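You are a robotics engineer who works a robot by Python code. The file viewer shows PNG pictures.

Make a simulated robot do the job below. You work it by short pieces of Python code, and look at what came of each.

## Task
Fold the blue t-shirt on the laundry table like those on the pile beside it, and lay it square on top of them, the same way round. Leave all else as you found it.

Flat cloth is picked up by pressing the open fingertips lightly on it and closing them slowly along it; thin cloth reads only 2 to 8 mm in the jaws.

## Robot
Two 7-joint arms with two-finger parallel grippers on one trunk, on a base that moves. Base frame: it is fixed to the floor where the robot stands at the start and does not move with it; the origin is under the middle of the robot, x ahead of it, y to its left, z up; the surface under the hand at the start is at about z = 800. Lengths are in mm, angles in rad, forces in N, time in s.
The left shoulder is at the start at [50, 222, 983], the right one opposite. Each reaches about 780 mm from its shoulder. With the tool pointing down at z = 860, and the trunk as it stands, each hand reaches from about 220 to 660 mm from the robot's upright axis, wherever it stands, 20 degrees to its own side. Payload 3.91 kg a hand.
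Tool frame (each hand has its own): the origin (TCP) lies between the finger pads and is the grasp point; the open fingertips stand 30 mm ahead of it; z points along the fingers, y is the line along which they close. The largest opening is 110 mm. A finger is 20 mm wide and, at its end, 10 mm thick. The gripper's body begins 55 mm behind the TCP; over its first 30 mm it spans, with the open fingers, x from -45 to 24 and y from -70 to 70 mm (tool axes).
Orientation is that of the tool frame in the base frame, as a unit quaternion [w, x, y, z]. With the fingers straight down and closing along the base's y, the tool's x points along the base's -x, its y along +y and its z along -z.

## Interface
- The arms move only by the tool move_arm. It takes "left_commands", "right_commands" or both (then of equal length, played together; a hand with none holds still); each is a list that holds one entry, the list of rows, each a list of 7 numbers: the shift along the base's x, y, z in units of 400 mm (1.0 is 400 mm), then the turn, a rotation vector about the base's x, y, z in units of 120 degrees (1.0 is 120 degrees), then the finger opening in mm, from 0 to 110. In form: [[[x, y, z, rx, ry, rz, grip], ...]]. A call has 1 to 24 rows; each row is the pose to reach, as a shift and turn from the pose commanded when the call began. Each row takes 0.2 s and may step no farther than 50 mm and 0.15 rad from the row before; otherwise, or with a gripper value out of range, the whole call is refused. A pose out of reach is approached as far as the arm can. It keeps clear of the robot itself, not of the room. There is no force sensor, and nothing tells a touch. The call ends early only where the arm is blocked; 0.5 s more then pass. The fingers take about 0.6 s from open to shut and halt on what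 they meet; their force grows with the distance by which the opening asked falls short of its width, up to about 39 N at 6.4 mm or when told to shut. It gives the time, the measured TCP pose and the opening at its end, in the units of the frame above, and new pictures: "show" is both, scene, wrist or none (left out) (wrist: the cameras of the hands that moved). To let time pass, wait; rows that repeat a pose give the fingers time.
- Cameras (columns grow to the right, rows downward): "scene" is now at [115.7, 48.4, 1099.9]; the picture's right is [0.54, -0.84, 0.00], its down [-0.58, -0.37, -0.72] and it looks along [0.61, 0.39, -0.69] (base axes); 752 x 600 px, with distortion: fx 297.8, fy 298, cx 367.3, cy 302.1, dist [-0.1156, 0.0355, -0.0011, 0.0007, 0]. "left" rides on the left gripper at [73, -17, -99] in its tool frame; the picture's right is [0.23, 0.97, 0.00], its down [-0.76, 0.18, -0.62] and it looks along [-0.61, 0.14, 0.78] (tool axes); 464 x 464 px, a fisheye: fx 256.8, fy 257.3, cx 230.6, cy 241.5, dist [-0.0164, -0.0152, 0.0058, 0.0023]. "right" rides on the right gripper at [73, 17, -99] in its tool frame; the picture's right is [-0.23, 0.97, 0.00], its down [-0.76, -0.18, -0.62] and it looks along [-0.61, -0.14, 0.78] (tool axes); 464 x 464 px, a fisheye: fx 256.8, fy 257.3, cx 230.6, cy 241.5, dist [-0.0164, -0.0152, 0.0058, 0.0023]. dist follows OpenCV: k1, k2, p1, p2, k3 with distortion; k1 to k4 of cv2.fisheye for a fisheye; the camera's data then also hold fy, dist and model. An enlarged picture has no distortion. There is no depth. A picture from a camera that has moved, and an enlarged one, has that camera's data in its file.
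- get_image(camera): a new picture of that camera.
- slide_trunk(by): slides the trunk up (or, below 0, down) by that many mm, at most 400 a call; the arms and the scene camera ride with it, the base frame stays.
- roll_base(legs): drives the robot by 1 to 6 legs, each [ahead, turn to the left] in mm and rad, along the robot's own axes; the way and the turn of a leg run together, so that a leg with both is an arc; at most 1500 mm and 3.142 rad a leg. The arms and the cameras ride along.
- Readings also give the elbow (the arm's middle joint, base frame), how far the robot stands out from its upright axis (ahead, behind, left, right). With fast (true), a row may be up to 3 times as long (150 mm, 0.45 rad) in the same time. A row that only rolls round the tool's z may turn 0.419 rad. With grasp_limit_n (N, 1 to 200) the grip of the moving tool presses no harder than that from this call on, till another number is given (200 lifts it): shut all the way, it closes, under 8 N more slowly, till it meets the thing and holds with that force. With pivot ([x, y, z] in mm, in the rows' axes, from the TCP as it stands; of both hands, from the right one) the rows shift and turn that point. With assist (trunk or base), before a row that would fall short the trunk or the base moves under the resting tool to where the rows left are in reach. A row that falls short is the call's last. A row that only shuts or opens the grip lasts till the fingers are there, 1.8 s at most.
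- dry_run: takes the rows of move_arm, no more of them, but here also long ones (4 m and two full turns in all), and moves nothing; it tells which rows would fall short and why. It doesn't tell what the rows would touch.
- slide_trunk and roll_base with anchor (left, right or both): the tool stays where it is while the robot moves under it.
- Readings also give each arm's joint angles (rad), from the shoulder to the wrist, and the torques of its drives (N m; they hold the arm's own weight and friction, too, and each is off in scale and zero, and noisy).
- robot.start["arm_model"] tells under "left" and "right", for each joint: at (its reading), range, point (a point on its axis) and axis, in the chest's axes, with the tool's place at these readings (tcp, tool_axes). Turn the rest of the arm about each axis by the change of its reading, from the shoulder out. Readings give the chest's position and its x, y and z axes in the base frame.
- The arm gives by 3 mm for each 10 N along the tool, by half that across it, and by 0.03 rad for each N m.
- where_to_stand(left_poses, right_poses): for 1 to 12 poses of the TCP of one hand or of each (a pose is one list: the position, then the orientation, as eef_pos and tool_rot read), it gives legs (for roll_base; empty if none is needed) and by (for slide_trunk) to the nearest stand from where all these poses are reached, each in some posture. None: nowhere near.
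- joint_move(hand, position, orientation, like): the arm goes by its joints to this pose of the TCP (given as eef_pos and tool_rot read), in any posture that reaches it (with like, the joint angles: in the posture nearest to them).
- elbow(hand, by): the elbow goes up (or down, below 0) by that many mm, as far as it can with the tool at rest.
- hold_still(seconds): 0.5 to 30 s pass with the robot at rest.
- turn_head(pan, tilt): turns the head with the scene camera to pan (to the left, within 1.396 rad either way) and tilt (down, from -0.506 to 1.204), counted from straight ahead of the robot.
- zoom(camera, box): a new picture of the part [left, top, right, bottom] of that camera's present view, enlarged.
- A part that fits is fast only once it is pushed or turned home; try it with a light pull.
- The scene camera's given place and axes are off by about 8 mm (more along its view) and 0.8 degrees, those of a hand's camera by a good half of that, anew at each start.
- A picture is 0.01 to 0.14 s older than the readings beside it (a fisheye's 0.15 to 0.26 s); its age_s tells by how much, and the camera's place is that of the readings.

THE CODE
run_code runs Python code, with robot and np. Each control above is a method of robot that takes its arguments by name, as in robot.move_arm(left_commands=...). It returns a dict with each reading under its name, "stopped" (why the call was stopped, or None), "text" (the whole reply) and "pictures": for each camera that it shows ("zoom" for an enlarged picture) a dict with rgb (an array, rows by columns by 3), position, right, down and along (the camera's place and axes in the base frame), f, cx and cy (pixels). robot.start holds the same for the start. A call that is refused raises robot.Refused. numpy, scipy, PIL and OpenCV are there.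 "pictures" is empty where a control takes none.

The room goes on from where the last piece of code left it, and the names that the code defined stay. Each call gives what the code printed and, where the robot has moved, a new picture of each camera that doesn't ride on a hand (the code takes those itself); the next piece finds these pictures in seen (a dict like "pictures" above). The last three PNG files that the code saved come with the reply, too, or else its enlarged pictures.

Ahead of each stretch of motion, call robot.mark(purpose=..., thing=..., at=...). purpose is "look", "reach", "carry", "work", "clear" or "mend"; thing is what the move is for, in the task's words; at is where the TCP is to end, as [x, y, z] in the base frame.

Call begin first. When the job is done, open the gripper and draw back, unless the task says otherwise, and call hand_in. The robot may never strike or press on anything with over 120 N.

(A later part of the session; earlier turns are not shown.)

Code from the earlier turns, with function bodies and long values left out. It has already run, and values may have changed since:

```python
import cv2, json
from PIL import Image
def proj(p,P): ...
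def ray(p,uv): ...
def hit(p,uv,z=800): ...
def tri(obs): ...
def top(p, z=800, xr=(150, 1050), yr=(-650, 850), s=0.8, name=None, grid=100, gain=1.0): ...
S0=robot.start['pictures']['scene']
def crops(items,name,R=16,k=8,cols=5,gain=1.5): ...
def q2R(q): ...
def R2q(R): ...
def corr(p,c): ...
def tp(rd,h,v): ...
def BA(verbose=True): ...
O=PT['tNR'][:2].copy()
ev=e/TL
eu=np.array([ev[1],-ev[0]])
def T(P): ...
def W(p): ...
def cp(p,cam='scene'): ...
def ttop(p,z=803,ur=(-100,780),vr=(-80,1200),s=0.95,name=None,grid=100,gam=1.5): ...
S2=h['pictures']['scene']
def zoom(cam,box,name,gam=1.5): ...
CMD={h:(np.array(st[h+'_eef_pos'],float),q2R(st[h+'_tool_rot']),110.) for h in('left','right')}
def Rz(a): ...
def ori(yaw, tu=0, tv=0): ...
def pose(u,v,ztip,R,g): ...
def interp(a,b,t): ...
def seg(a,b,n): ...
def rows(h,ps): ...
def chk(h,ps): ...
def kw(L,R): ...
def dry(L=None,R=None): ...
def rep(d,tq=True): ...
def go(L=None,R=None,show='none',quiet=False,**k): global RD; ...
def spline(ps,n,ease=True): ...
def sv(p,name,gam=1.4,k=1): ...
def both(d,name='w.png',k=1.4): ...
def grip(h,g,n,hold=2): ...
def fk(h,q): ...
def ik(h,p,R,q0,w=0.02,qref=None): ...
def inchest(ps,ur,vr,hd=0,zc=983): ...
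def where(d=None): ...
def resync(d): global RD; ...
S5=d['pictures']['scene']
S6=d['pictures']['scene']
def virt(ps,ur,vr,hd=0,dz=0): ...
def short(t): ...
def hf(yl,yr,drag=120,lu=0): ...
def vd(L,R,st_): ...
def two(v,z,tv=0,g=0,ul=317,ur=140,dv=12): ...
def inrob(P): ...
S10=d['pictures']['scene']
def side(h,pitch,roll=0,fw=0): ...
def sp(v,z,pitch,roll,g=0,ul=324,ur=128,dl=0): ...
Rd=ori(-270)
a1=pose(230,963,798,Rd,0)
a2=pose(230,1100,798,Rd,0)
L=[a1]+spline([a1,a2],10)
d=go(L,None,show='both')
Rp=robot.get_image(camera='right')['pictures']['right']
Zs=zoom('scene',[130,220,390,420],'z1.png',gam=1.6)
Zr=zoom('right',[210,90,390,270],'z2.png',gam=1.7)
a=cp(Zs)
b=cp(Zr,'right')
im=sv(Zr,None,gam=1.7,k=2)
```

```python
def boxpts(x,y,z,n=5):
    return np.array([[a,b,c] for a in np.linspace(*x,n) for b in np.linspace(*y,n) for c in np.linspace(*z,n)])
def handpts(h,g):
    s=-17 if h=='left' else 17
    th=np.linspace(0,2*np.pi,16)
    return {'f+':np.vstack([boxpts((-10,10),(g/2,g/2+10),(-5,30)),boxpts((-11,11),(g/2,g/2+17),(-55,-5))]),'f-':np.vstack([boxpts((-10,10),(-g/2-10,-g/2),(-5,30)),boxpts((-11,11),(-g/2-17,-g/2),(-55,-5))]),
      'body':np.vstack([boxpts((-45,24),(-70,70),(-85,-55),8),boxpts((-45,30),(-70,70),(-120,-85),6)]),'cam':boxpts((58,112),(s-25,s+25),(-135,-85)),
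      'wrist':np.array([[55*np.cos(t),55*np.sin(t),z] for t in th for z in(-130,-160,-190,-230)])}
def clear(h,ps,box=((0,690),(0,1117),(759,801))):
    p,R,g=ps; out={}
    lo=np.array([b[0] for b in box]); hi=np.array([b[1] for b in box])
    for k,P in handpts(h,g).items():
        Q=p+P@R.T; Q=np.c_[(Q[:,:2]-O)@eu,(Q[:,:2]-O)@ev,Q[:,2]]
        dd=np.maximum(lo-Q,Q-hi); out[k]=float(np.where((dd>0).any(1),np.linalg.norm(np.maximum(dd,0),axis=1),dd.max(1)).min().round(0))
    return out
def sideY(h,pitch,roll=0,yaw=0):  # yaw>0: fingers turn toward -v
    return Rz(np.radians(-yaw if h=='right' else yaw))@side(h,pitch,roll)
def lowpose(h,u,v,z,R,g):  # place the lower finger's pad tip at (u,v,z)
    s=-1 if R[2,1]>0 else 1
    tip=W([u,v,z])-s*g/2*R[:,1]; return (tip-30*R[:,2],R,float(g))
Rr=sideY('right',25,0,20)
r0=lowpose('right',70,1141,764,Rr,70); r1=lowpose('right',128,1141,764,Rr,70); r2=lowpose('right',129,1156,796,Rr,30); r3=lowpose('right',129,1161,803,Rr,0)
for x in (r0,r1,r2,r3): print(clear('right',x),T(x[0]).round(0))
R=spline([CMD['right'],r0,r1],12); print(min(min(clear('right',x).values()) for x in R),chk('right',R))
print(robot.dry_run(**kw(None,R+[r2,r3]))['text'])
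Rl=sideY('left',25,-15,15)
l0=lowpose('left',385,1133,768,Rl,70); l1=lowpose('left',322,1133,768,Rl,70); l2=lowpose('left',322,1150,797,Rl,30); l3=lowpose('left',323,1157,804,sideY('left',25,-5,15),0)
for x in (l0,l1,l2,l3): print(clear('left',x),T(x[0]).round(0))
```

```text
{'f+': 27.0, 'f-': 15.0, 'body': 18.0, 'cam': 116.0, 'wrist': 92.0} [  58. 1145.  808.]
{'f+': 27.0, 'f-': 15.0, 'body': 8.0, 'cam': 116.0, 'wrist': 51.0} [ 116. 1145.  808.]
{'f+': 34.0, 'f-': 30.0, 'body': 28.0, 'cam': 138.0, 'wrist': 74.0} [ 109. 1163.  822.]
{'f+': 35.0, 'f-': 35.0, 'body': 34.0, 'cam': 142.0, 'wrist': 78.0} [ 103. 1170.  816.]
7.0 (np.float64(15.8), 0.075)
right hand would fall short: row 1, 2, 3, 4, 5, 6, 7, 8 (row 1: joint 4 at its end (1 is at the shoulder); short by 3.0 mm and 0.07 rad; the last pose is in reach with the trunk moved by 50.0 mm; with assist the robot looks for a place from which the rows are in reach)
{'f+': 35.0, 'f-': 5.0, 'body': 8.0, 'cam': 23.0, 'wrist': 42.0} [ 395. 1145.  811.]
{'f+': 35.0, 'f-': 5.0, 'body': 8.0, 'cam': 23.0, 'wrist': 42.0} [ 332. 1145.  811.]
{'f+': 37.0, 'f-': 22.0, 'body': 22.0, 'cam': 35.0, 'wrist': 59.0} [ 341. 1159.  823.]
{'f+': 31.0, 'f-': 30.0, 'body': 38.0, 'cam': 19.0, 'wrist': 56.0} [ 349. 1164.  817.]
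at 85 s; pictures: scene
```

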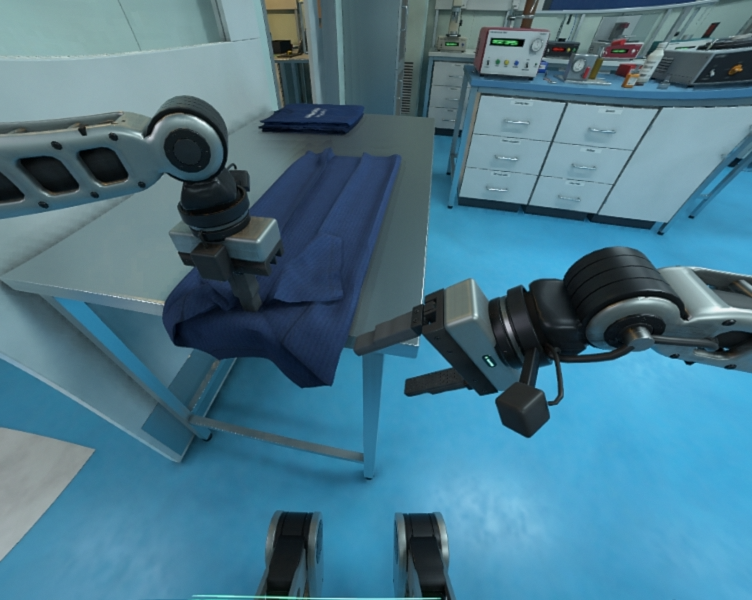

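```python
r0=lowpose('right',76,1152,764,sideY('right',30,0,8),72); r1=lowpose('right',128,1142,764,Rr,70)
R=spline([CMD['right'],r0,r1],10); print([min(clear('right',x).values()) for x in R],chk('right',R))
t=robot.dry_run(**kw(None,R+[r2,r3]))['text']; print(t)
assert 'every row' in t and min(min(clear('right',x).values()) for x in R)>4
robot.mark(purpose='reach',thing='near shoulder of the blue t-shirt',at=list(map(float,r1[0])))
d=go(None,R,show='wrist'); both(d)
Zs=zoom('scene',[220,260,440,430],'z1.png',gam=1.6)
```

```text
[38.0, 35.0, 32.0, 19.0, 10.0, 3.0, 4.0, 6.0, 7.0, 9.0] (np.float64(14.1), 0.051)
right hand would fall short: row 12 (row 12: joint 4 at its end (1 is at the shoulder); short by 4.0 mm and 0.0 rad; the last pose is in reach with the trunk moved by 50.0 mm; with assist the robot looks for a place from which the rows are in reach)
Traceback (most recent call last):
  File "code52", line 5, in <module>
    assert 'every row' in t and min(min(clear('right',x).values()) for x in R)>4
           ^^^^^^^^^^^^^^^^^^^^^^^^^^^^^^^^^^^^^^^^^^^^^^^^^^^^^^^^^^^^^^^^^^^^^
AssertionError
at 85 s; pictures: scene
```

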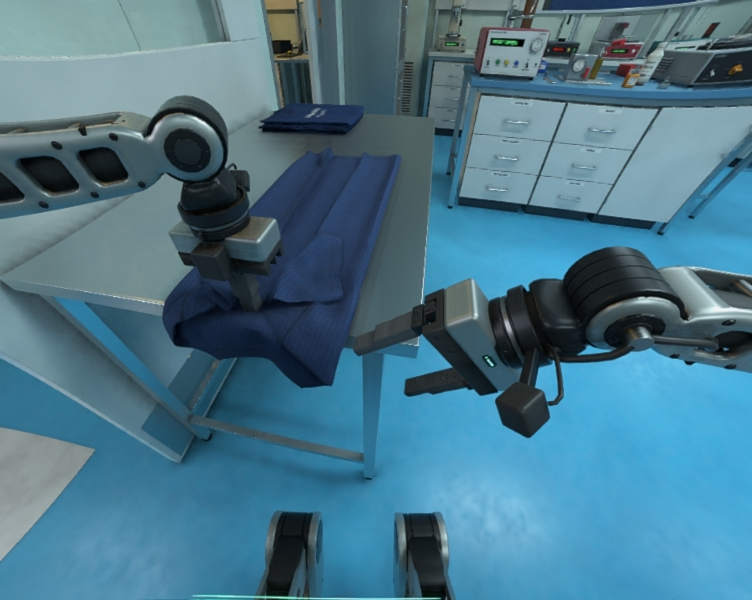

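```python
robot.mark(purpose='reach',thing='near shoulder of the blue t-shirt',at=list(map(float,r1[0])))
d=robot.roll_base(legs=[[-70,0]],anchor='both'); RD=d; rep(d); print(where(d),d.get('cut short'))
```

```text
left tip [ 229.8 1098.9  801.6] err [ 0.1 -1.1  3.6] g 0.2 elbow [ 467. 1258. 1006.] q [1.669, 0.737, -1.548, 1.962, 1.665, -1.623, -2.098] tq [7.99, -0.13, 2.88, 0.55, 0.39, -0.36, -0.09]
right tip [  36.7 1166.1  813.1] err [ 2.  -1.5 -1.9] g 80.2 elbow [-420. 1187.  936.] q [1.23, 1.1, -1.34, 2.51, -1.712, 0.778, -1.578] tq [7.9, 1.84, 4.38, -0.16, 0.09, -0.56, 0.13]
t 85.2 stopped None chest [219.4, 979.2, 981.4] base [218.5, 977.5, -1.174]
(np.float64(14.659575124842538), np.float64(1463.3062940673058), np.float64(-1.382317117073676)) leg 1
at 85 s; pictures: scene
```

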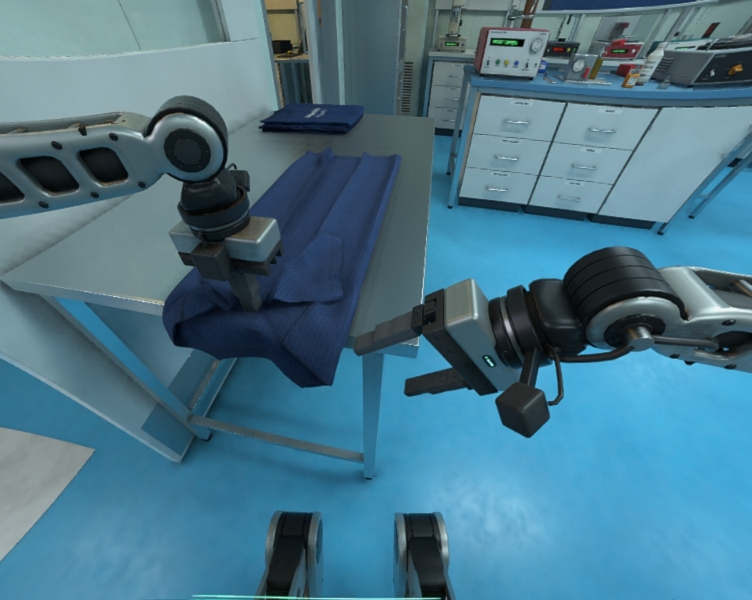

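```python
print(d['text'][-300:])
cl=CMD['left']
d=robot.roll_base(legs=[[-70,0]],anchor='left'); resync(d); CMD['left']=cl; rep(d); print(where(d),d.get('cut short')); print(d['text'][-200:])
```

```text
travel left (down, up): [-223.0, 259.0]
robot x, y, heading: [218.5, 977.5, -1.174]
stands out: [500.0, 293.0, 466.0, 540.0]
chest position: [219.4, 979.2, 981.4]
chest axes: [[0.3821, -0.9241, 0.0004], [0.9241, 0.3821, 0.0002], [-0.0004, 0.0003, 1.0]]
head pan, tilt: [0.002, 0.799]
cut short: leg 1
left tip [ 228.2 1097.2  802. ] err [-1.2 -3.1  4. ] g 0.2 elbow [ 434. 1301. 1000.] q [1.648, 0.62, -1.541, 1.646, 1.634, -1.637, -2.299] tq [11.58, -0.1, 4.89, -0.38, -0.18, -0.12, -0.09]
right tip [  24.2 1233.6  814.1] err [0. 0. 0.] g 80.2 elbow [-433. 1254.  937.] q [1.23, 1.1, -1.34, 2.51, -1.712, 0.778, -1.578] tq [7.7, 1.8, 4.82, -0.21, 0.15, -0.52, 0.12]
t 87.3 stopped None chest [192.3, 1042.9, 981.5] base [191.7, 1041.8, -1.18]
(np.float64(1.7371024445252201), np.float64(1531.7587571334836), np.float64(-1.3883171170736763)) None
stands out: [570.0, 293.0, 440.0, 540.0]
chest position: [192.3, 1042.9, 981.5]
chest axes: [[0.3822, -0.9241, 0.0001], [0.9241, 0.3822, 0.0001], [-0.0001, 0.0001, 1.0]]
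head pan, tilt: [0.002, 0.799]
at 88 s; pictures: scene
```

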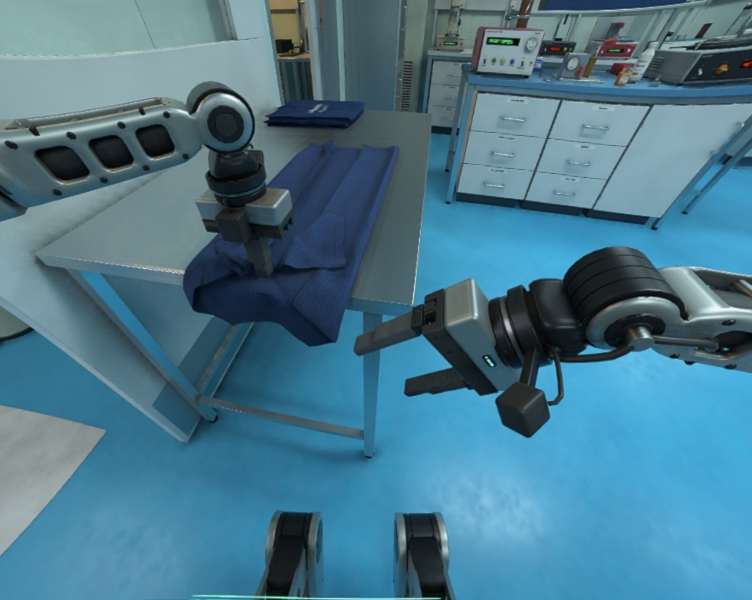

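```python
r0=lowpose('right',66,1147,763,sideY('right',26,0,20),72); r1=lowpose('right',128,1143,764,Rr,70)
R=spline([CMD['right'],r0,r1],12); print([min(clear('right',x).values()) for x in R],chk('right',R))
t=robot.dry_run(**kw(None,R+[r2,r3]))['text']; print(t)
assert 'every row' in t and min(min(clear('right',x).values()) for x in R)>6
d=go(None,R,show='wrist'); both(d)
Zs=zoom('scene',[240,240,440,400],'z1.png',gam=1.6)
```

```text
[95.0, 83.0, 69.0, 55.0, 42.0, 31.0, 24.0, 20.0, 11.0, 9.0, 9.0, 10.0] (np.float64(15.8), 0.073)
every row is in reach
left tip [ 228.1 1097.3  802.4] err [-1.3 -3.   4.4] g 0.2 elbow [ 434. 1301. 1000.] q [1.649, 0.62, -1.541, 1.646, 1.635, -1.639, -2.297] tq [12.14, 0.1, 5.34, -0.52, -0.14, -0.07, -0.09]
right tip [ 141.8 1139.3  796.6] err [-0.3  1.3  0.9] g 69.5 elbow [-328. 1212.  838.] q [0.937, 0.646, -1.262, 2.208, -2.578, 0.75, -0.981] tq [9.77, 0.08, 5.02, 1.81, -0.25, -0.58, 0.13]
t 90.9 stopped None chest [192.5, 1042.8, 980.7] base [191.6, 1041.9, -1.18]
at 91 s; pictures: scene, w.png, z1.png
```

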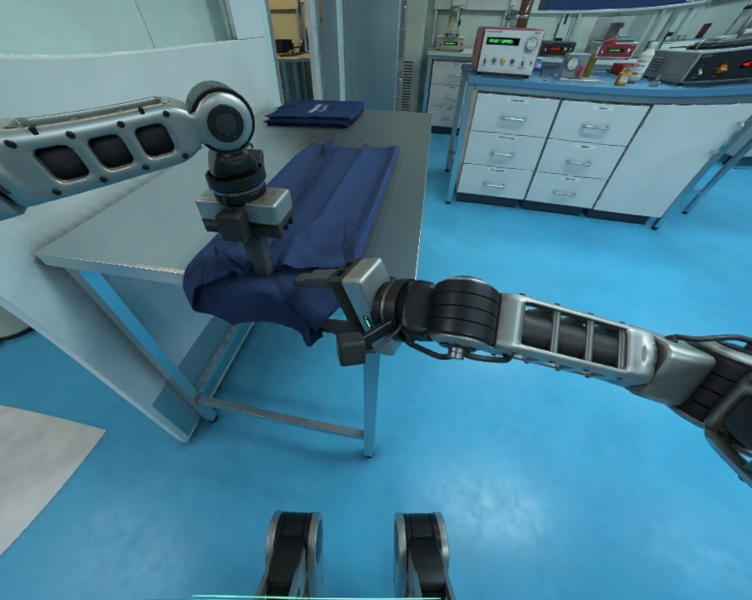

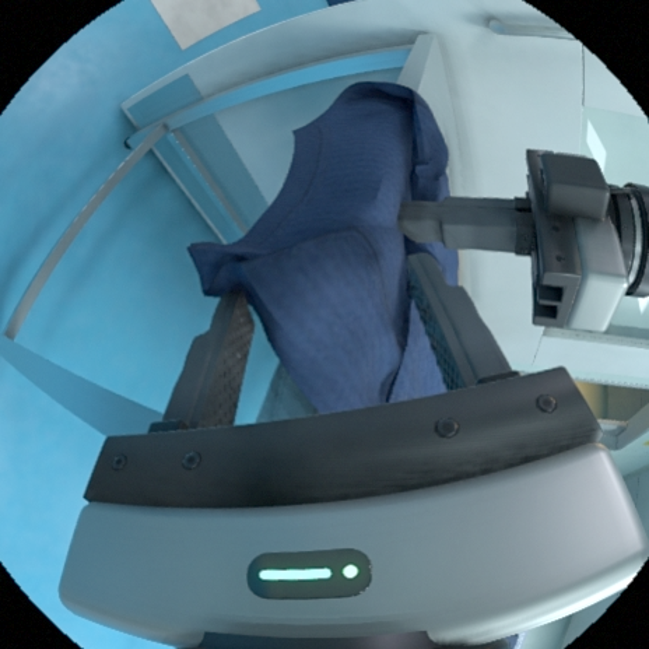

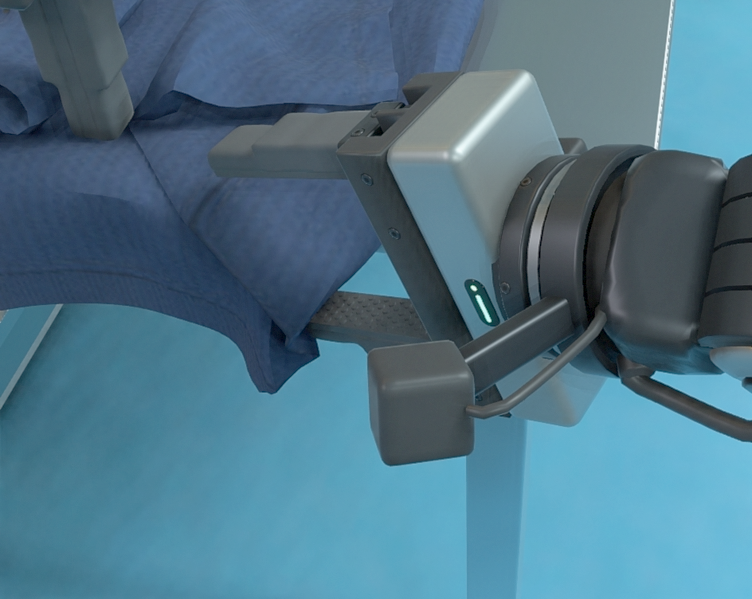

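```python
Rr2=sideY('right',15,0,22)
r1b=lowpose('right',134,1141,742,Rr2,86)
R=spline([CMD['right'],lowpose('right',120,1142,748,sideY('right',21,0,21),78),r1b],6); print([clear('right',x) for x in R],chk('right',R))
t=robot.dry_run(**kw(None,R))['text']; print(t)
assert 'every row' in t and min(min(clear('right',x).values()) for x in R)>6
robot.mark(purpose='mend',thing='near shoulder of the blue t-shirt',at=list(map(float,r1b[0])))
d=go(None,R,show='wrist'); both(d)
Zs=zoom('scene',[240,240,440,400],'z1.png',gam=1.6)
```

```text
[{'f+': 24.0, 'f-': 16.0, 'body': 10.0, 'cam': 116.0, 'wrist': 50.0}, {'f+': 21.0, 'f-': 18.0, 'body': 10.0, 'cam': 115.0, 'wrist': 50.0}, {'f+': 21.0, 'f-': 20.0, 'body': 8.0, 'cam': 115.0, 'wrist': 48.0}, {'f+': 22.0, 'f-': 21.0, 'body': 9.0, 'cam': 115.0, 'wrist': 45.0}, {'f+': 24.0, 'f-': 22.0, 'body': 9.0, 'cam': 116.0, 'wrist': 41.0}, {'f+': 25.0, 'f-': 22.0, 'body': 10.0, 'cam': 116.0, 'wrist': 39.0}] (np.float64(7.2), 0.036)
every row is in reach
left tip [ 228.1 1097.3  802.4] err [-1.3 -3.   4.4] g 0.2 elbow [ 430. 1305. 1004.] q [1.648, 0.62, -1.541, 1.646, 1.634, -1.637, -2.297] tq [12.72, 0.35, 5.33, -0.47, -0.06, -0.17, -0.13]
right tip [ 144.2 1137.5  782.4] err [-0.2  0.6 -1.2] g 85.3 elbow [-332. 1260.  783.] q [0.639, 0.621, -1.122, 2.175, -2.801, 0.579, -1.045] tq [9.21, 1.42, 4.96, 3.05, -0.21, -0.56, 0.17]
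t 92.7 stopped None chest [193.1, 1043.0, 982.6] base [191.6, 1041.9, -1.18]
at 93 s; pictures: scene, w.png, z1.png
```

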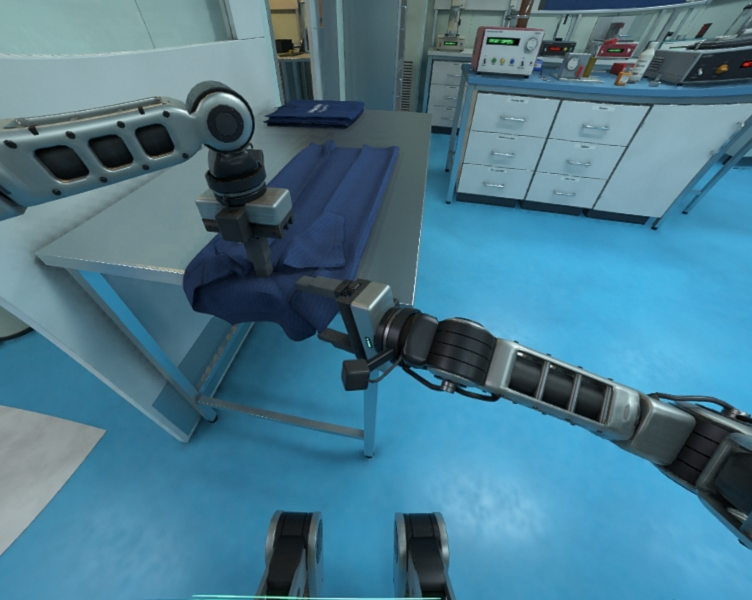

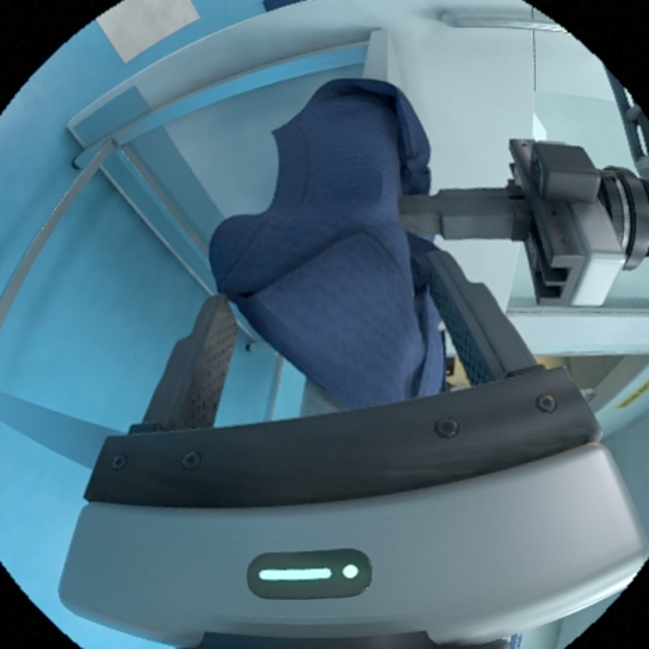

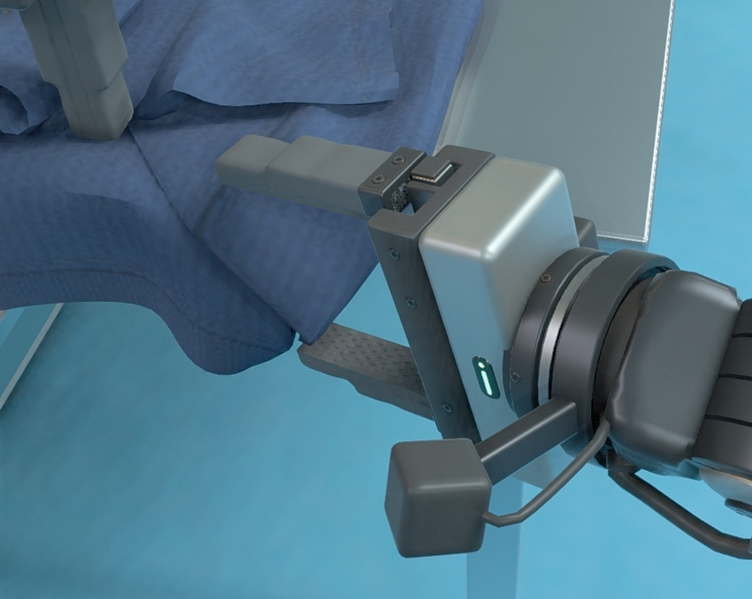

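```python
r1c=lowpose('right',78,1146,745,sideY('right',15,0,22),86)
R=spline([CMD['right'],r1c],5); print([min(clear('right',x).values()) for x in R],chk('right',R))
t=robot.dry_run(**kw(None,R))['text']; print(t)
assert 'every row' in t and min(min(clear('right',x).values()) for x in R)>6
d=go(None,R,show='wrist'); both(d)
Zs=zoom('scene',[170,230,400,400],'z1.png',gam=1.6); Zr=zoom('right',[110,50,350,290],'z2.png',gam=1.7)
```

```text
[11.0, 12.0, 13.0, 14.0, 16.0] (np.float64(13.7), 0.0)
every row is in reach
left tip [ 228.2 1097.3  802.3] err [-1.2 -3.   4.3] g 0.2 elbow [ 431. 1305. 1003.] q [1.649, 0.62, -1.541, 1.646, 1.634, -1.639, -2.297] tq [12.37, -0.18, 5.31, -0.33, -0.15, -0.19, -0.1]
right tip [  87.1 1142.8  785.7] err [-1.4  0.7 -0.9] g 85.3 elbow [-385. 1298.  790.] q [0.475, 0.796, -0.948, 2.295, -2.615, 0.52, -1.232] tq [8.08, 1.86, 3.96, 2.87, -0.17, -0.84, 0.22]
t 94.6 stopped None chest [193.4, 1042.8, 981.0] base [191.6, 1041.9, -1.18]
at 95 s; pictures: scene, w.png, z1.png, z2.png
```

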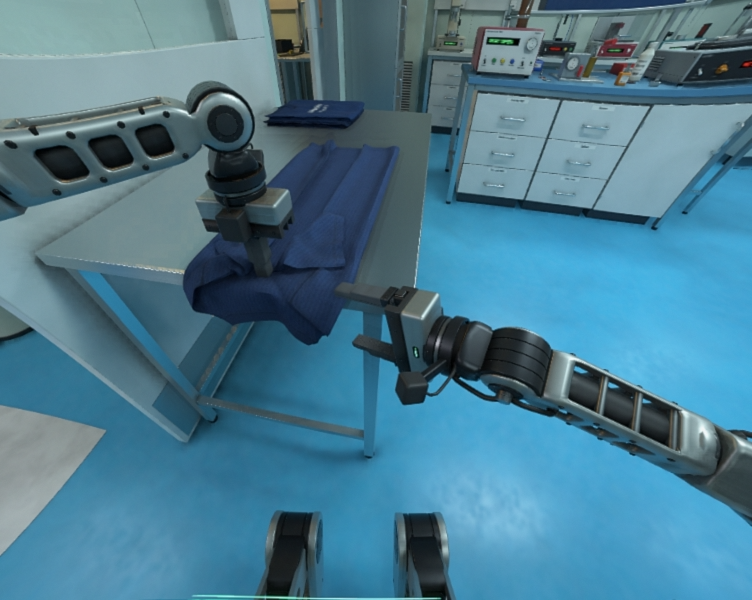

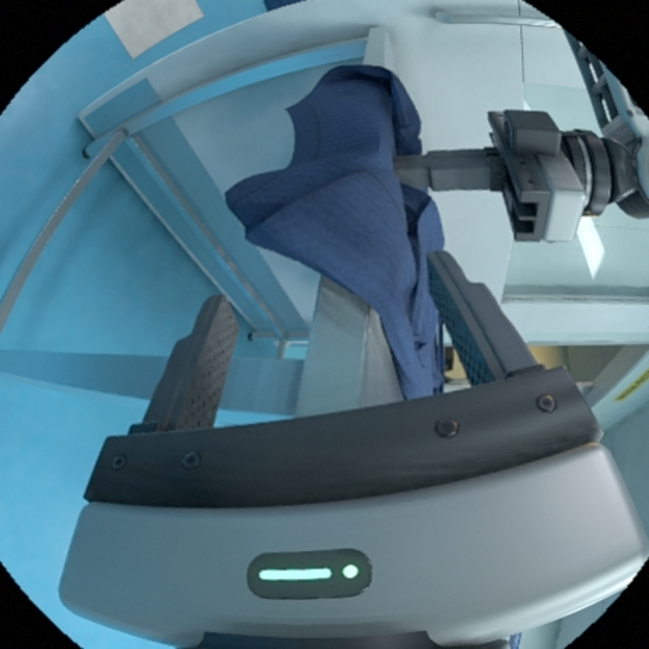

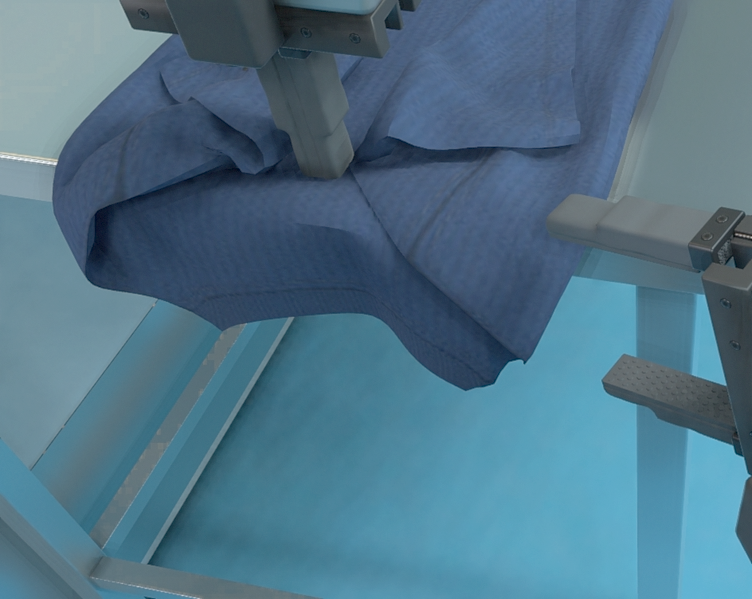

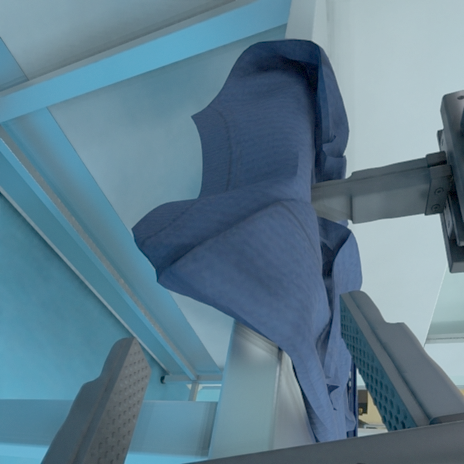

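```python
a=cp(Zs); b=cp(Zr,'right')
for n,u1,u2 in [('nearC',(524,364),(158,281)),('nearNeck',(466,390),(132,231)),('farC',(88,280),(255,42)),('farNeck',(221,331),(192,116)),('nearSeam',(407,262),(278,205)),('farSeam',(98,209),(320,45))]:
    X,e=tri([(a,u1),(b,u2)]); print(n,T(X).round(0),e)
# side edge of the near fold, from the hand camera, cut with planes u=const
for uv,uu in [((158,281),112),((200,300),106),((235,320),100),((265,337),95),((290,358),91)]:
    r_=ray(b,uv); t_=(uu-T(b['position'])[0])/(r_[:2]@eu); X=b['position']+t_*r_; print(T(X).round(0),proj(a,X).round(0))
```

```text
nearC [ 117. 1152.  741.] [array([ 1.9, -2.7]), array([-2.3, -2.7])]
nearNeck [ 147. 1159.  721.] [array([ 1. , -2.2]), array([-1.8, -1.7])]
farC [ 335. 1160.  765.] [array([ 1.6, -3. ]), array([-1.5, -2.2])]
farNeck [ 288. 1145.  718.] [array([ 1.2, -2.6]), array([-1.5, -1.7])]
nearSeam [ 170. 1144.  794.] [array([ 2.2, -2.8]), array([-1.7, -2.7])]
farSeam [ 311. 1154.  811.] [array([ 1.7, -2.6]), array([-1.2, -2.1])]
[ 112. 1155.  745.] [533. 362.]
[ 106. 1146.  764.] [547. 324.]
[ 100. 1137.  780.] [562. 291.]
[  95. 1129.  793.] [575. 261.]
[  91. 1117.  803.] [589. 228.]
at 95 s; pictures: none, as the robot has not moved
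```

```python
pS=cp(S10); X=hit(pS,(417,347),800); r_=ray(pS,(416,358)); t_=np.linalg.norm(X[:2]-pS['position'][:2])/np.linalg.norm(r_[:2]); print('corner',T(X).round(0),'underside z',(pS['position']+t_*r_)[2])
BOX=((0,690),(0,1117),(765,801))
h0=lowpose('right',86,1148,746,sideY('right',8,0,30),100); h1=lowpose('right',146,1116,742,sideY('right',6,0,32),100)
h2=lowpose('right',146,1136,750,sideY('right',6,0,26),96); h3=lowpose('right',141,1149,775,sideY('right',6,0,22),70); h4=lowpose('right',135,1160,800,sideY('right',6,0,16),30); h5=lowpose('right',133,1163,806,sideY('right',6,0,12),0)
for x in(h0,h1,h2,h3,h4,h5): print(clear('right',x,BOX))
R=spline([CMD['right'],h0,h1],9); m=[min(clear('right',x,BOX).values()) for x in R]; print(m,chk('right',R))
t=robot.dry_run(**kw(None,R+[h2,h3,h4,h5]))['text']; print(t)
assert 'every row' in t and min(m)>=5
robot.mark(purpose='reach',thing='near shoulder of the blue t-shirt',at=list(map(float,h1[0])))
d=go(None,R,show='wrist'); both(d)
Zs=zoom('scene',[240,240,440,400],'z1.png',gam=1.6)
```

```text
corner [  -1. 1121.  800.] underside z 776.3355824134694
{'f+': 47.0, 'f-': 29.0, 'body': 32.0, 'cam': 135.0, 'wrist': 96.0}
{'f+': 40.0, 'f-': 21.0, 'body': 3.0, 'cam': 106.0, 'wrist': 38.0}
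{'f+': 45.0, 'f-': 18.0, 'body': 14.0, 'cam': 119.0, 'wrist': 42.0}
{'f+': 48.0, 'f-': 23.0, 'body': 22.0, 'cam': 128.0, 'wrist': 50.0}
{'f+': 43.0, 'f-': 33.0, 'body': 23.0, 'cam': 131.0, 'wrist': 51.0}
{'f+': 37.0, 'f-': 36.0, 'body': 20.0, 'cam': 127.0, 'wrist': 45.0}
[21.0, 26.0, 30.0, 29.0, 28.0, 24.0, 18.0, 10.0, 3.0] (np.float64(17.2), 0.051)
every row is in reach
Traceback (most recent call last):
  File "code59", line 9, in <module>
    assert 'every row' in t and min(m)>=5
           ^^^^^^^^^^^^^^^^^^^^^^^^^^^^^^
AssertionError
at 95 s; pictures: scene
```

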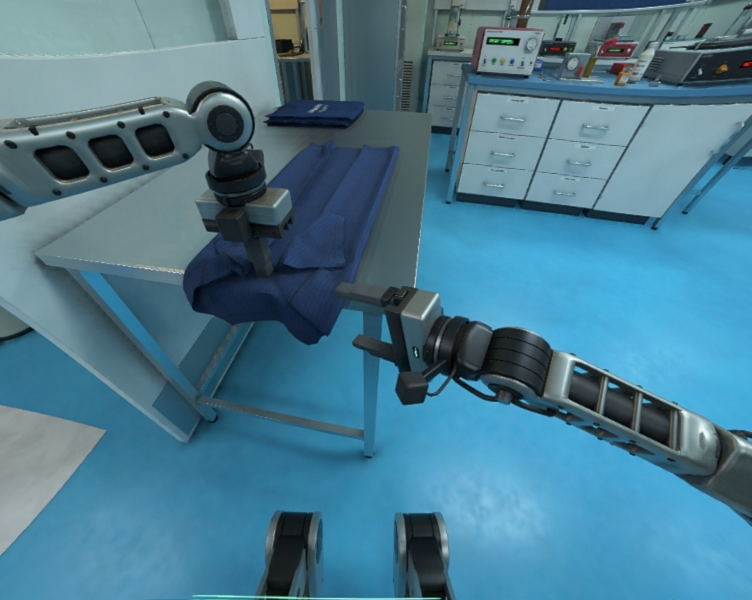

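```python
for uv in [(279,352),(276,420),(275,460)]: print(T(hit(b,uv,800)).round(0))
h0=lowpose('right',86,1150,746,sideY('right',8,0,31),100); h1=lowpose('right',140,1119,743,sideY('right',8,0,33),100)
R=spline([CMD['right'],h0,h1],9); m=[min(clear('right',x,BOX).values()) for x in R]; print(m,chk('right',R))
t=robot.dry_run(**kw(None,R+[h2,h3,h4,h5]))['text']; print(t)
assert 'every row' in t and min(m)>=6
robot.mark(purpose='reach',thing='near shoulder of the blue t-shirt',at=list(map(float,h1[0])))
d=go(None,R,show='wrist'); both(d)
Zs=zoom('scene',[240,240,440,400],'z1.png',gam=1.6)
```

```text
[  87. 1129.  800.]
[  57. 1122.  800.]
[  41. 1117.  800.]
[22.0, 27.0, 31.0, 31.0, 30.0, 26.0, 22.0, 14.0, 7.0] (np.float64(17.0), 0.054)
every row is in reach
left tip [ 228.  1097.3  802.4] err [-1.4 -3.1  4.4] g 0.2 elbow [ 431. 1305. 1003.] q [1.649, 0.62, -1.541, 1.646, 1.634, -1.639, -2.297] tq [11.98, 0.12, 5.32, -0.14, -0.13, -0.04, -0.13]
right tip [ 145.3 1115.8  791.4] err [-0.6  0.5 -1.1] g 99.7 elbow [-257. 1375.  696.] q [0.147, 0.248, -0.688, 2.157, -2.868, 0.66, -1.525] tq [7.25, -1.15, 1.57, 4.99, 0.09, -0.79, 0.22]
t 97.3 stopped None chest [193.4, 1042.8, 981.0] base [191.6, 1041.9, -1.18]
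at 98 s; pictures: scene, w.png, z1.png
```

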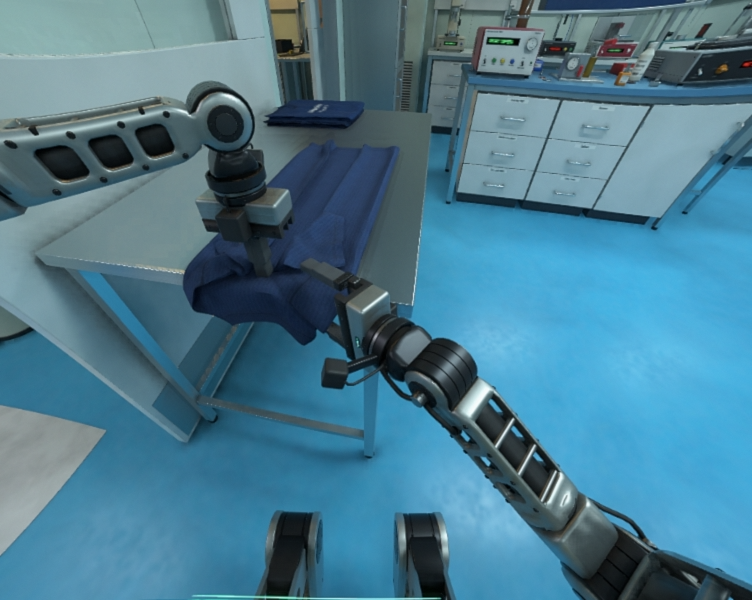

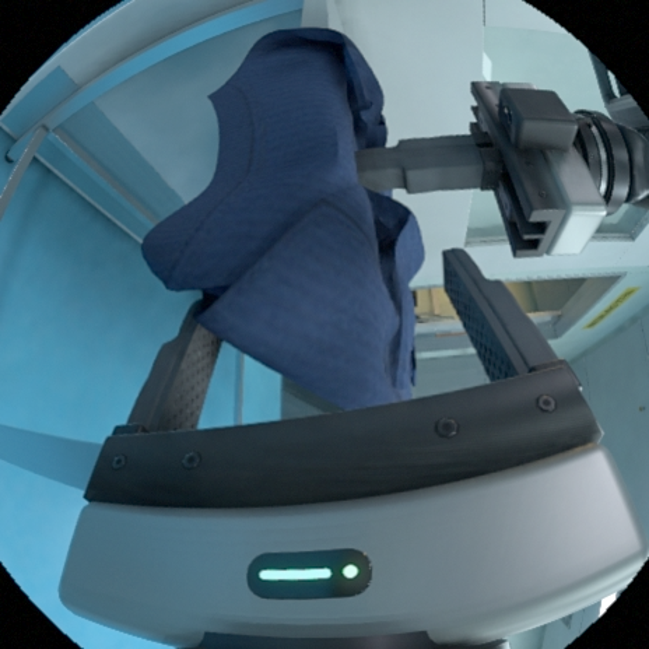

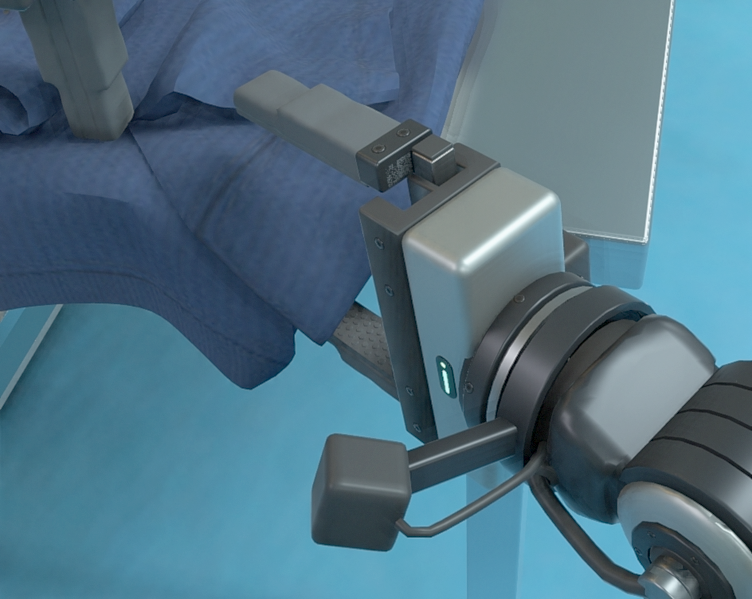

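```python
h2=lowpose('right',143,1137,750,sideY('right',8,0,27),96); h3=lowpose('right',140,1152,775,sideY('right',8,0,22),72); h4=lowpose('right',134,1161,802,sideY('right',8,0,14),36)
R=spline([CMD['right'],h2,h3,h4],10); m=[min(clear('right',x,BOX).values()) for x in R]; print(m,chk('right',R))
t=robot.dry_run(**kw(None,R))['text']; print(t)
assert 'every row' in t and min(m)>=6
d=go(None,R,show='wrist'); both(d)
Zs=zoom('scene',[170,230,400,400],'z1.png',gam=1.6)
```

```text
[9.0, 11.0, 14.0, 18.0, 22.0, 24.0, 24.0, 23.0, 22.0, 21.0] (np.float64(10.5), 0.04)
every row is in reach
left tip [ 228.2 1097.2  802.4] err [-1.2 -3.1  4.4] g 0.2 elbow [ 433. 1305. 1001.] q [1.648, 0.62, -1.541, 1.646, 1.634, -1.637, -2.297] tq [12.24, -0.22, 5.26, -0.24, -0.14, -0.07, -0.11]
right tip [ 137.3 1161.   819.2] err [ 0.7  0.8 -0.6] g 36.1 elbow [-320. 1315.  740.] q [0.347, 0.517, -0.756, 2.225, -2.272, 0.607, -1.737] tq [7.92, 1.14, 3.08, 3.37, 0.23, -0.87, 0.12]
t 100.4 stopped None chest [193.4, 1042.8, 981.5] base [191.6, 1041.9, -1.18]
at 101 s; pictures: scene, w.png, z1.png
```

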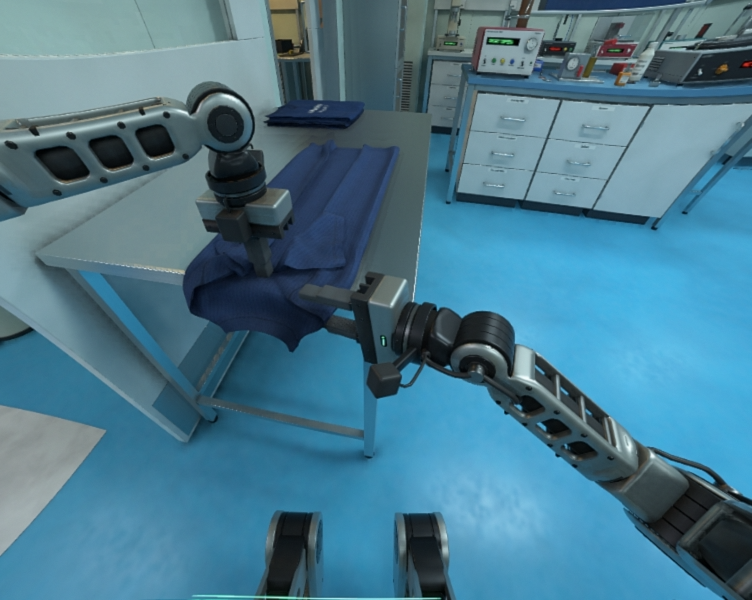

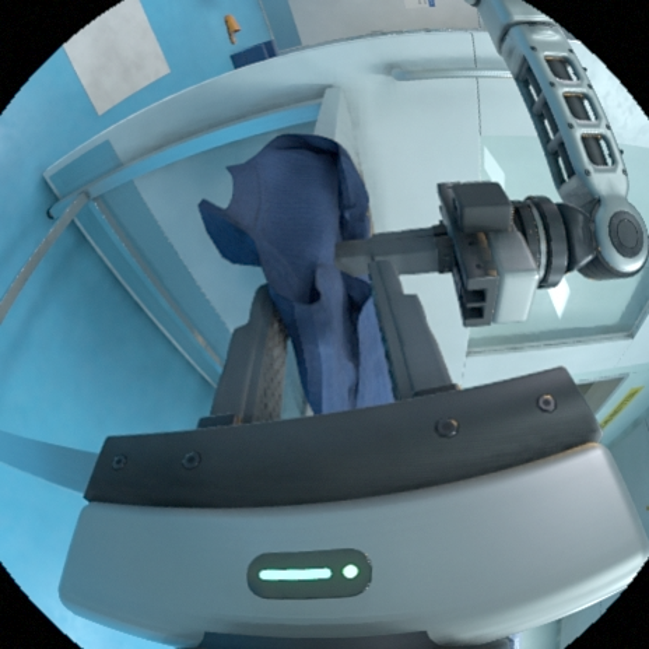

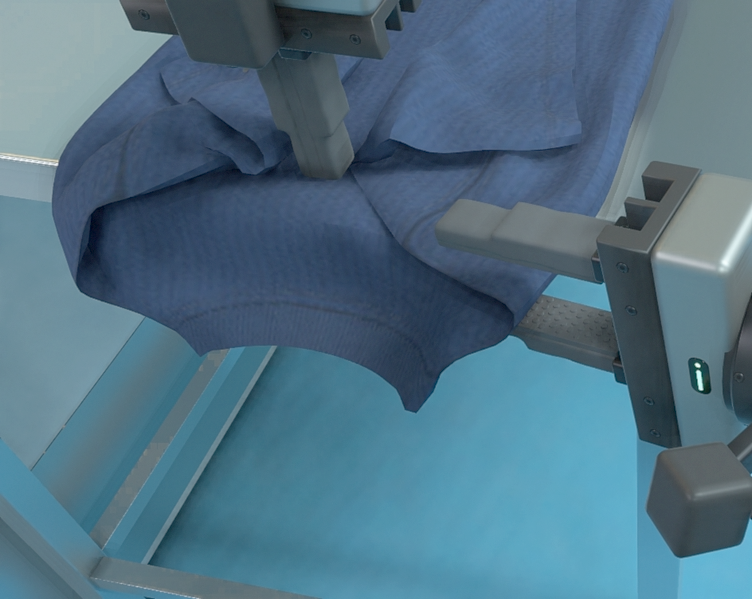

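```python
Rg=sideY('right',8,0,12)
h5=lowpose('right',145,1156,801,Rg,34); h6=lowpose('right',143,1157,806,Rg,0)
R=seg(CMD['right'],h5,3)+seg(h5,h6,5)+[h6]; m=[min(clear('right',x,BOX).values()) for x in R]; print(m,chk('right',R))
assert min(m)>=6
d=go(None,R,show='wrist'); both(d)
Zs=zoom('scene',[170,230,400,400],'z1.png',gam=1.6); Zr=zoom('right',[110,50,350,290],'z2.png',gam=1.7)
```

```text
[18.0, 16.0, 13.0, 13.0, 13.0, 14.0, 14.0, 14.0, 14.0] (np.float64(4.1), 0.012)
left tip [ 228.1 1097.2  802.4] err [-1.3 -3.1  4.4] g 0.2 elbow [ 433. 1305. 1001.] q [1.648, 0.62, -1.541, 1.646, 1.634, -1.637, -2.297] tq [12.06, 0.25, 5.24, -0.36, -0.16, -0.05, -0.09]
right tip [ 142.8 1158.3  805.8] err [-0.5  1.2 -0.2] g 4.5 elbow [-322. 1306.  741.] q [0.384, 0.534, -0.806, 2.161, -2.176, 0.543, -1.82] tq [8.6, 1.57, 3.28, 3.11, 0.3, -0.88, 0.03]
t 103.1 stopped None chest [193.4, 1042.8, 981.5] base [191.6, 1041.9, -1.18]
at 103 s; pictures: scene, w.png, z1.png, z2.png
```

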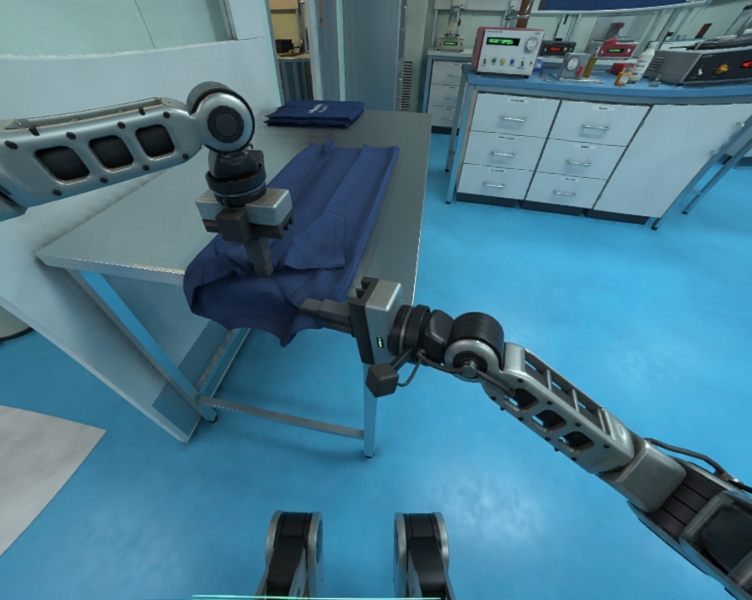

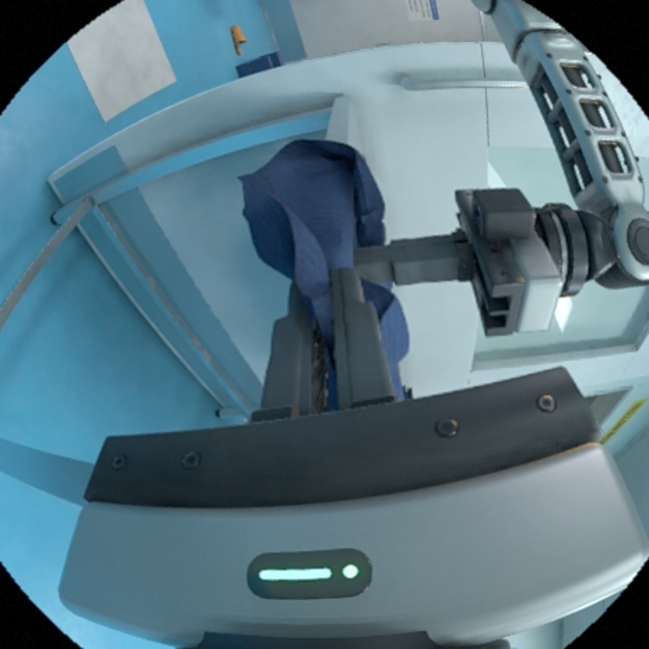

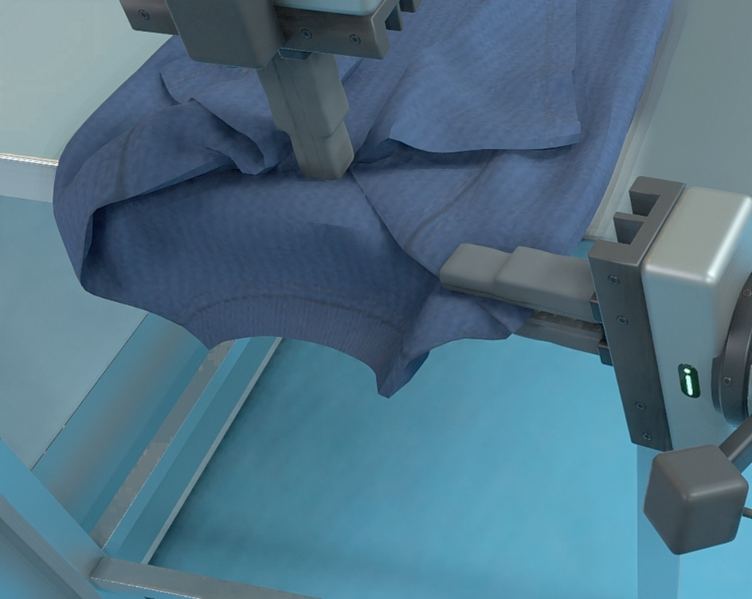

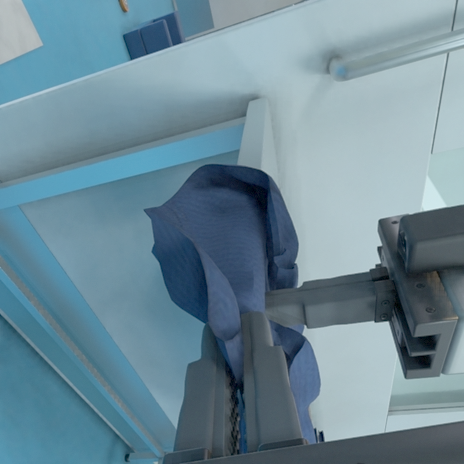

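```python
Rl=sideY('left',18,-22,25)
k0=lowpose('left',392,1146,756,Rl,96); k1=lowpose('left',316,1122,752,Rl,96)
print(clear('left',k0,BOX),clear('left',k1,BOX))
up=pose(240,1105,850,ori(-270),10); m1=pose(320,1150,872,sideY('left',60,-5,10),50); m2=pose(385,1172,835,sideY('left',30,-17,21),90)
L=spline([CMD['left'],up,m1,m2,k0],20); m=[min(clear('left',x,BOX).values()) for x in L]; print(m,chk('left',L))
h7=pose(127,1165,808,Rg,0)
R=[CMD['right']]*3+spline([CMD['right'],h7],5); R+= [h7]*(20-len(R))
t=robot.dry_run(**kw(L,R))['text']; print(t)
assert 'every row' in t and min(m[1:])>=6
robot.mark(purpose='reach',thing='far shoulder of the blue t-shirt',at=list(map(float,k1[0])))
d=go(L,R,show='both'); both(d)
Zs=zoom('scene',[130,230,360,400],'z1.png',gam=1.6); Zr=zoom('right',[130,50,330,250],'z2.png',gam=1.7)
```

```text
{'f+': 60.0, 'f-': 21.0, 'body': 37.0, 'cam': 25.0, 'wrist': 67.0} {'f+': 43.0, 'f-': 5.0, 'body': 13.0, 'cam': 13.0, 'wrist': 43.0}
[15.0, 34.0, 48.0, 53.0, 56.0, 58.0, 59.0, 59.0, 60.0, 59.0, 57.0, 52.0, 48.0, 44.0, 42.0, 40.0, 36.0, 30.0, 25.0, 21.0] (np.float64(20.9), 0.116)
left hand would fall short: row 19, 20 (row 19: joint 6, 7 at its end (1 is at the shoulder); short by 3.0 mm and 0.017 rad; another posture of the arm reaches the last pose; with assist the robot looks for a place from which the rows are in reach)
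Traceback (most recent call last):
  File "code63", line 10, in <module>
    assert 'every row' in t and min(m[1:])>=6
           ^^^^^^^^^^^^^^^^^^^^^^^^^^^^^^^^^^
AssertionError
at 103 s; pictures: scene
```

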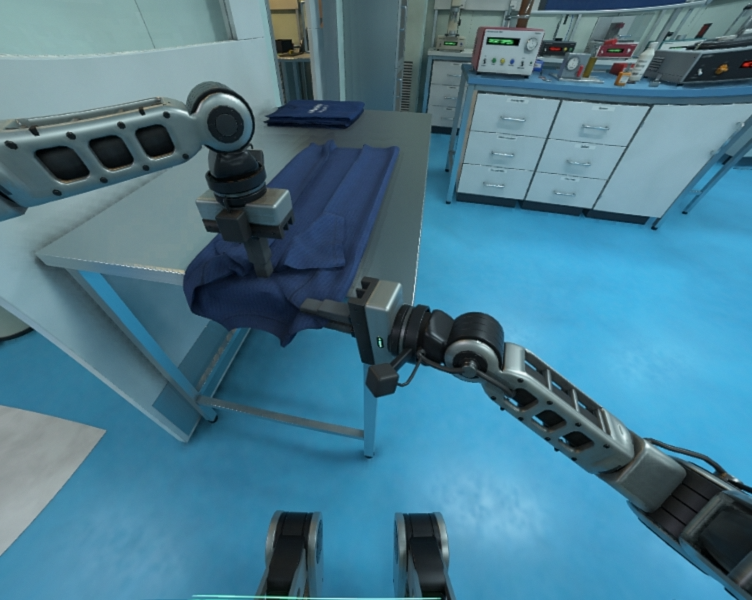

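```python
print('panel foot',T(hit(cp(S10),(181,461),0)).round(0))
X,e=tri([(cp(S6),(164,116)),(cp(S0),(308,115)),(cp(S2),(258,151))]); print('handle bottom',T(X).round(0),e)
X,e=tri([(cp(S5),(320,108)),(cp(S2),(238,99))]); print('panel edge?',T(X).round(0),e)
for pitch,roll,yaw in [(18,-12,25),(25,-10,25),(25,0,25),(15,-10,32),(12,0,38),(25,-15,18),(28,-8,15)]:
    Rl=sideY('left',pitch,roll,yaw)
    k0=lowpose('left',385,1122+69*np.tan(np.radians(yaw))*0.7,756,Rl,100); k1=lowpose('left',316,1124,750,Rl,100)
    L=[up,m1,pose(385,1172,835,sideY('left',35,0,yaw),90),k0,k1]
    print(pitch,roll,yaw,clear('left',k1,BOX),short(robot.dry_run(**kw(L,None))['text'])[:130])
```

```text
panel foot [ 714. 1192.    0.]
handle bottom [ 782. 1184.  875.] [array([-0.7, -0.5]), array([0.7, 0. ]), array([-0.3,  0.4])]
panel edge? [ 241.  869. 1082.] [array([-7.3,  2.2]), array([ 4.3, -1.5])]
18 -12 25 {'f+': 44.0, 'f-': 9.0, 'body': 18.0, 'cam': 4.0, 'wrist': 41.0} every row is in reach
25 -10 25 {'f+': 39.0, 'f-': 8.0, 'body': 17.0, 'cam': 14.0, 'wrist': 46.0} every row is in reach
25 0 25 {'f+': 40.0, 'f-': 9.0, 'body': 15.0, 'cam': 5.0, 'wrist': 42.0} every row is in reach
15 -10 32 {'f+': 45.0, 'f-': 11.0, 'body': 30.0, 'cam': 1.0, 'wrist': 52.0} every row is in reach
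12 0 38 {'f+': 47.0, 'f-': 14.0, 'body': 35.0, 'cam': -13.0, 'wrist': 61.0} left hand would fall short: row 4, 5 (row 4: joint 7 at its end (1 is at the shoulder); short by 27.0 mm and 0.244 rad; another po
25 -15 18 {'f+': 40.0, 'f-': 5.0, 'body': 6.0, 'cam': 18.0, 'wrist': 38.0} every row is in reach
28 -8 15 {'f+': 37.0, 'f-': 4.0, 'body': 3.0, 'cam': 17.0, 'wrist': 36.0} every row is in reach
at 103 s; pictures: scene
```

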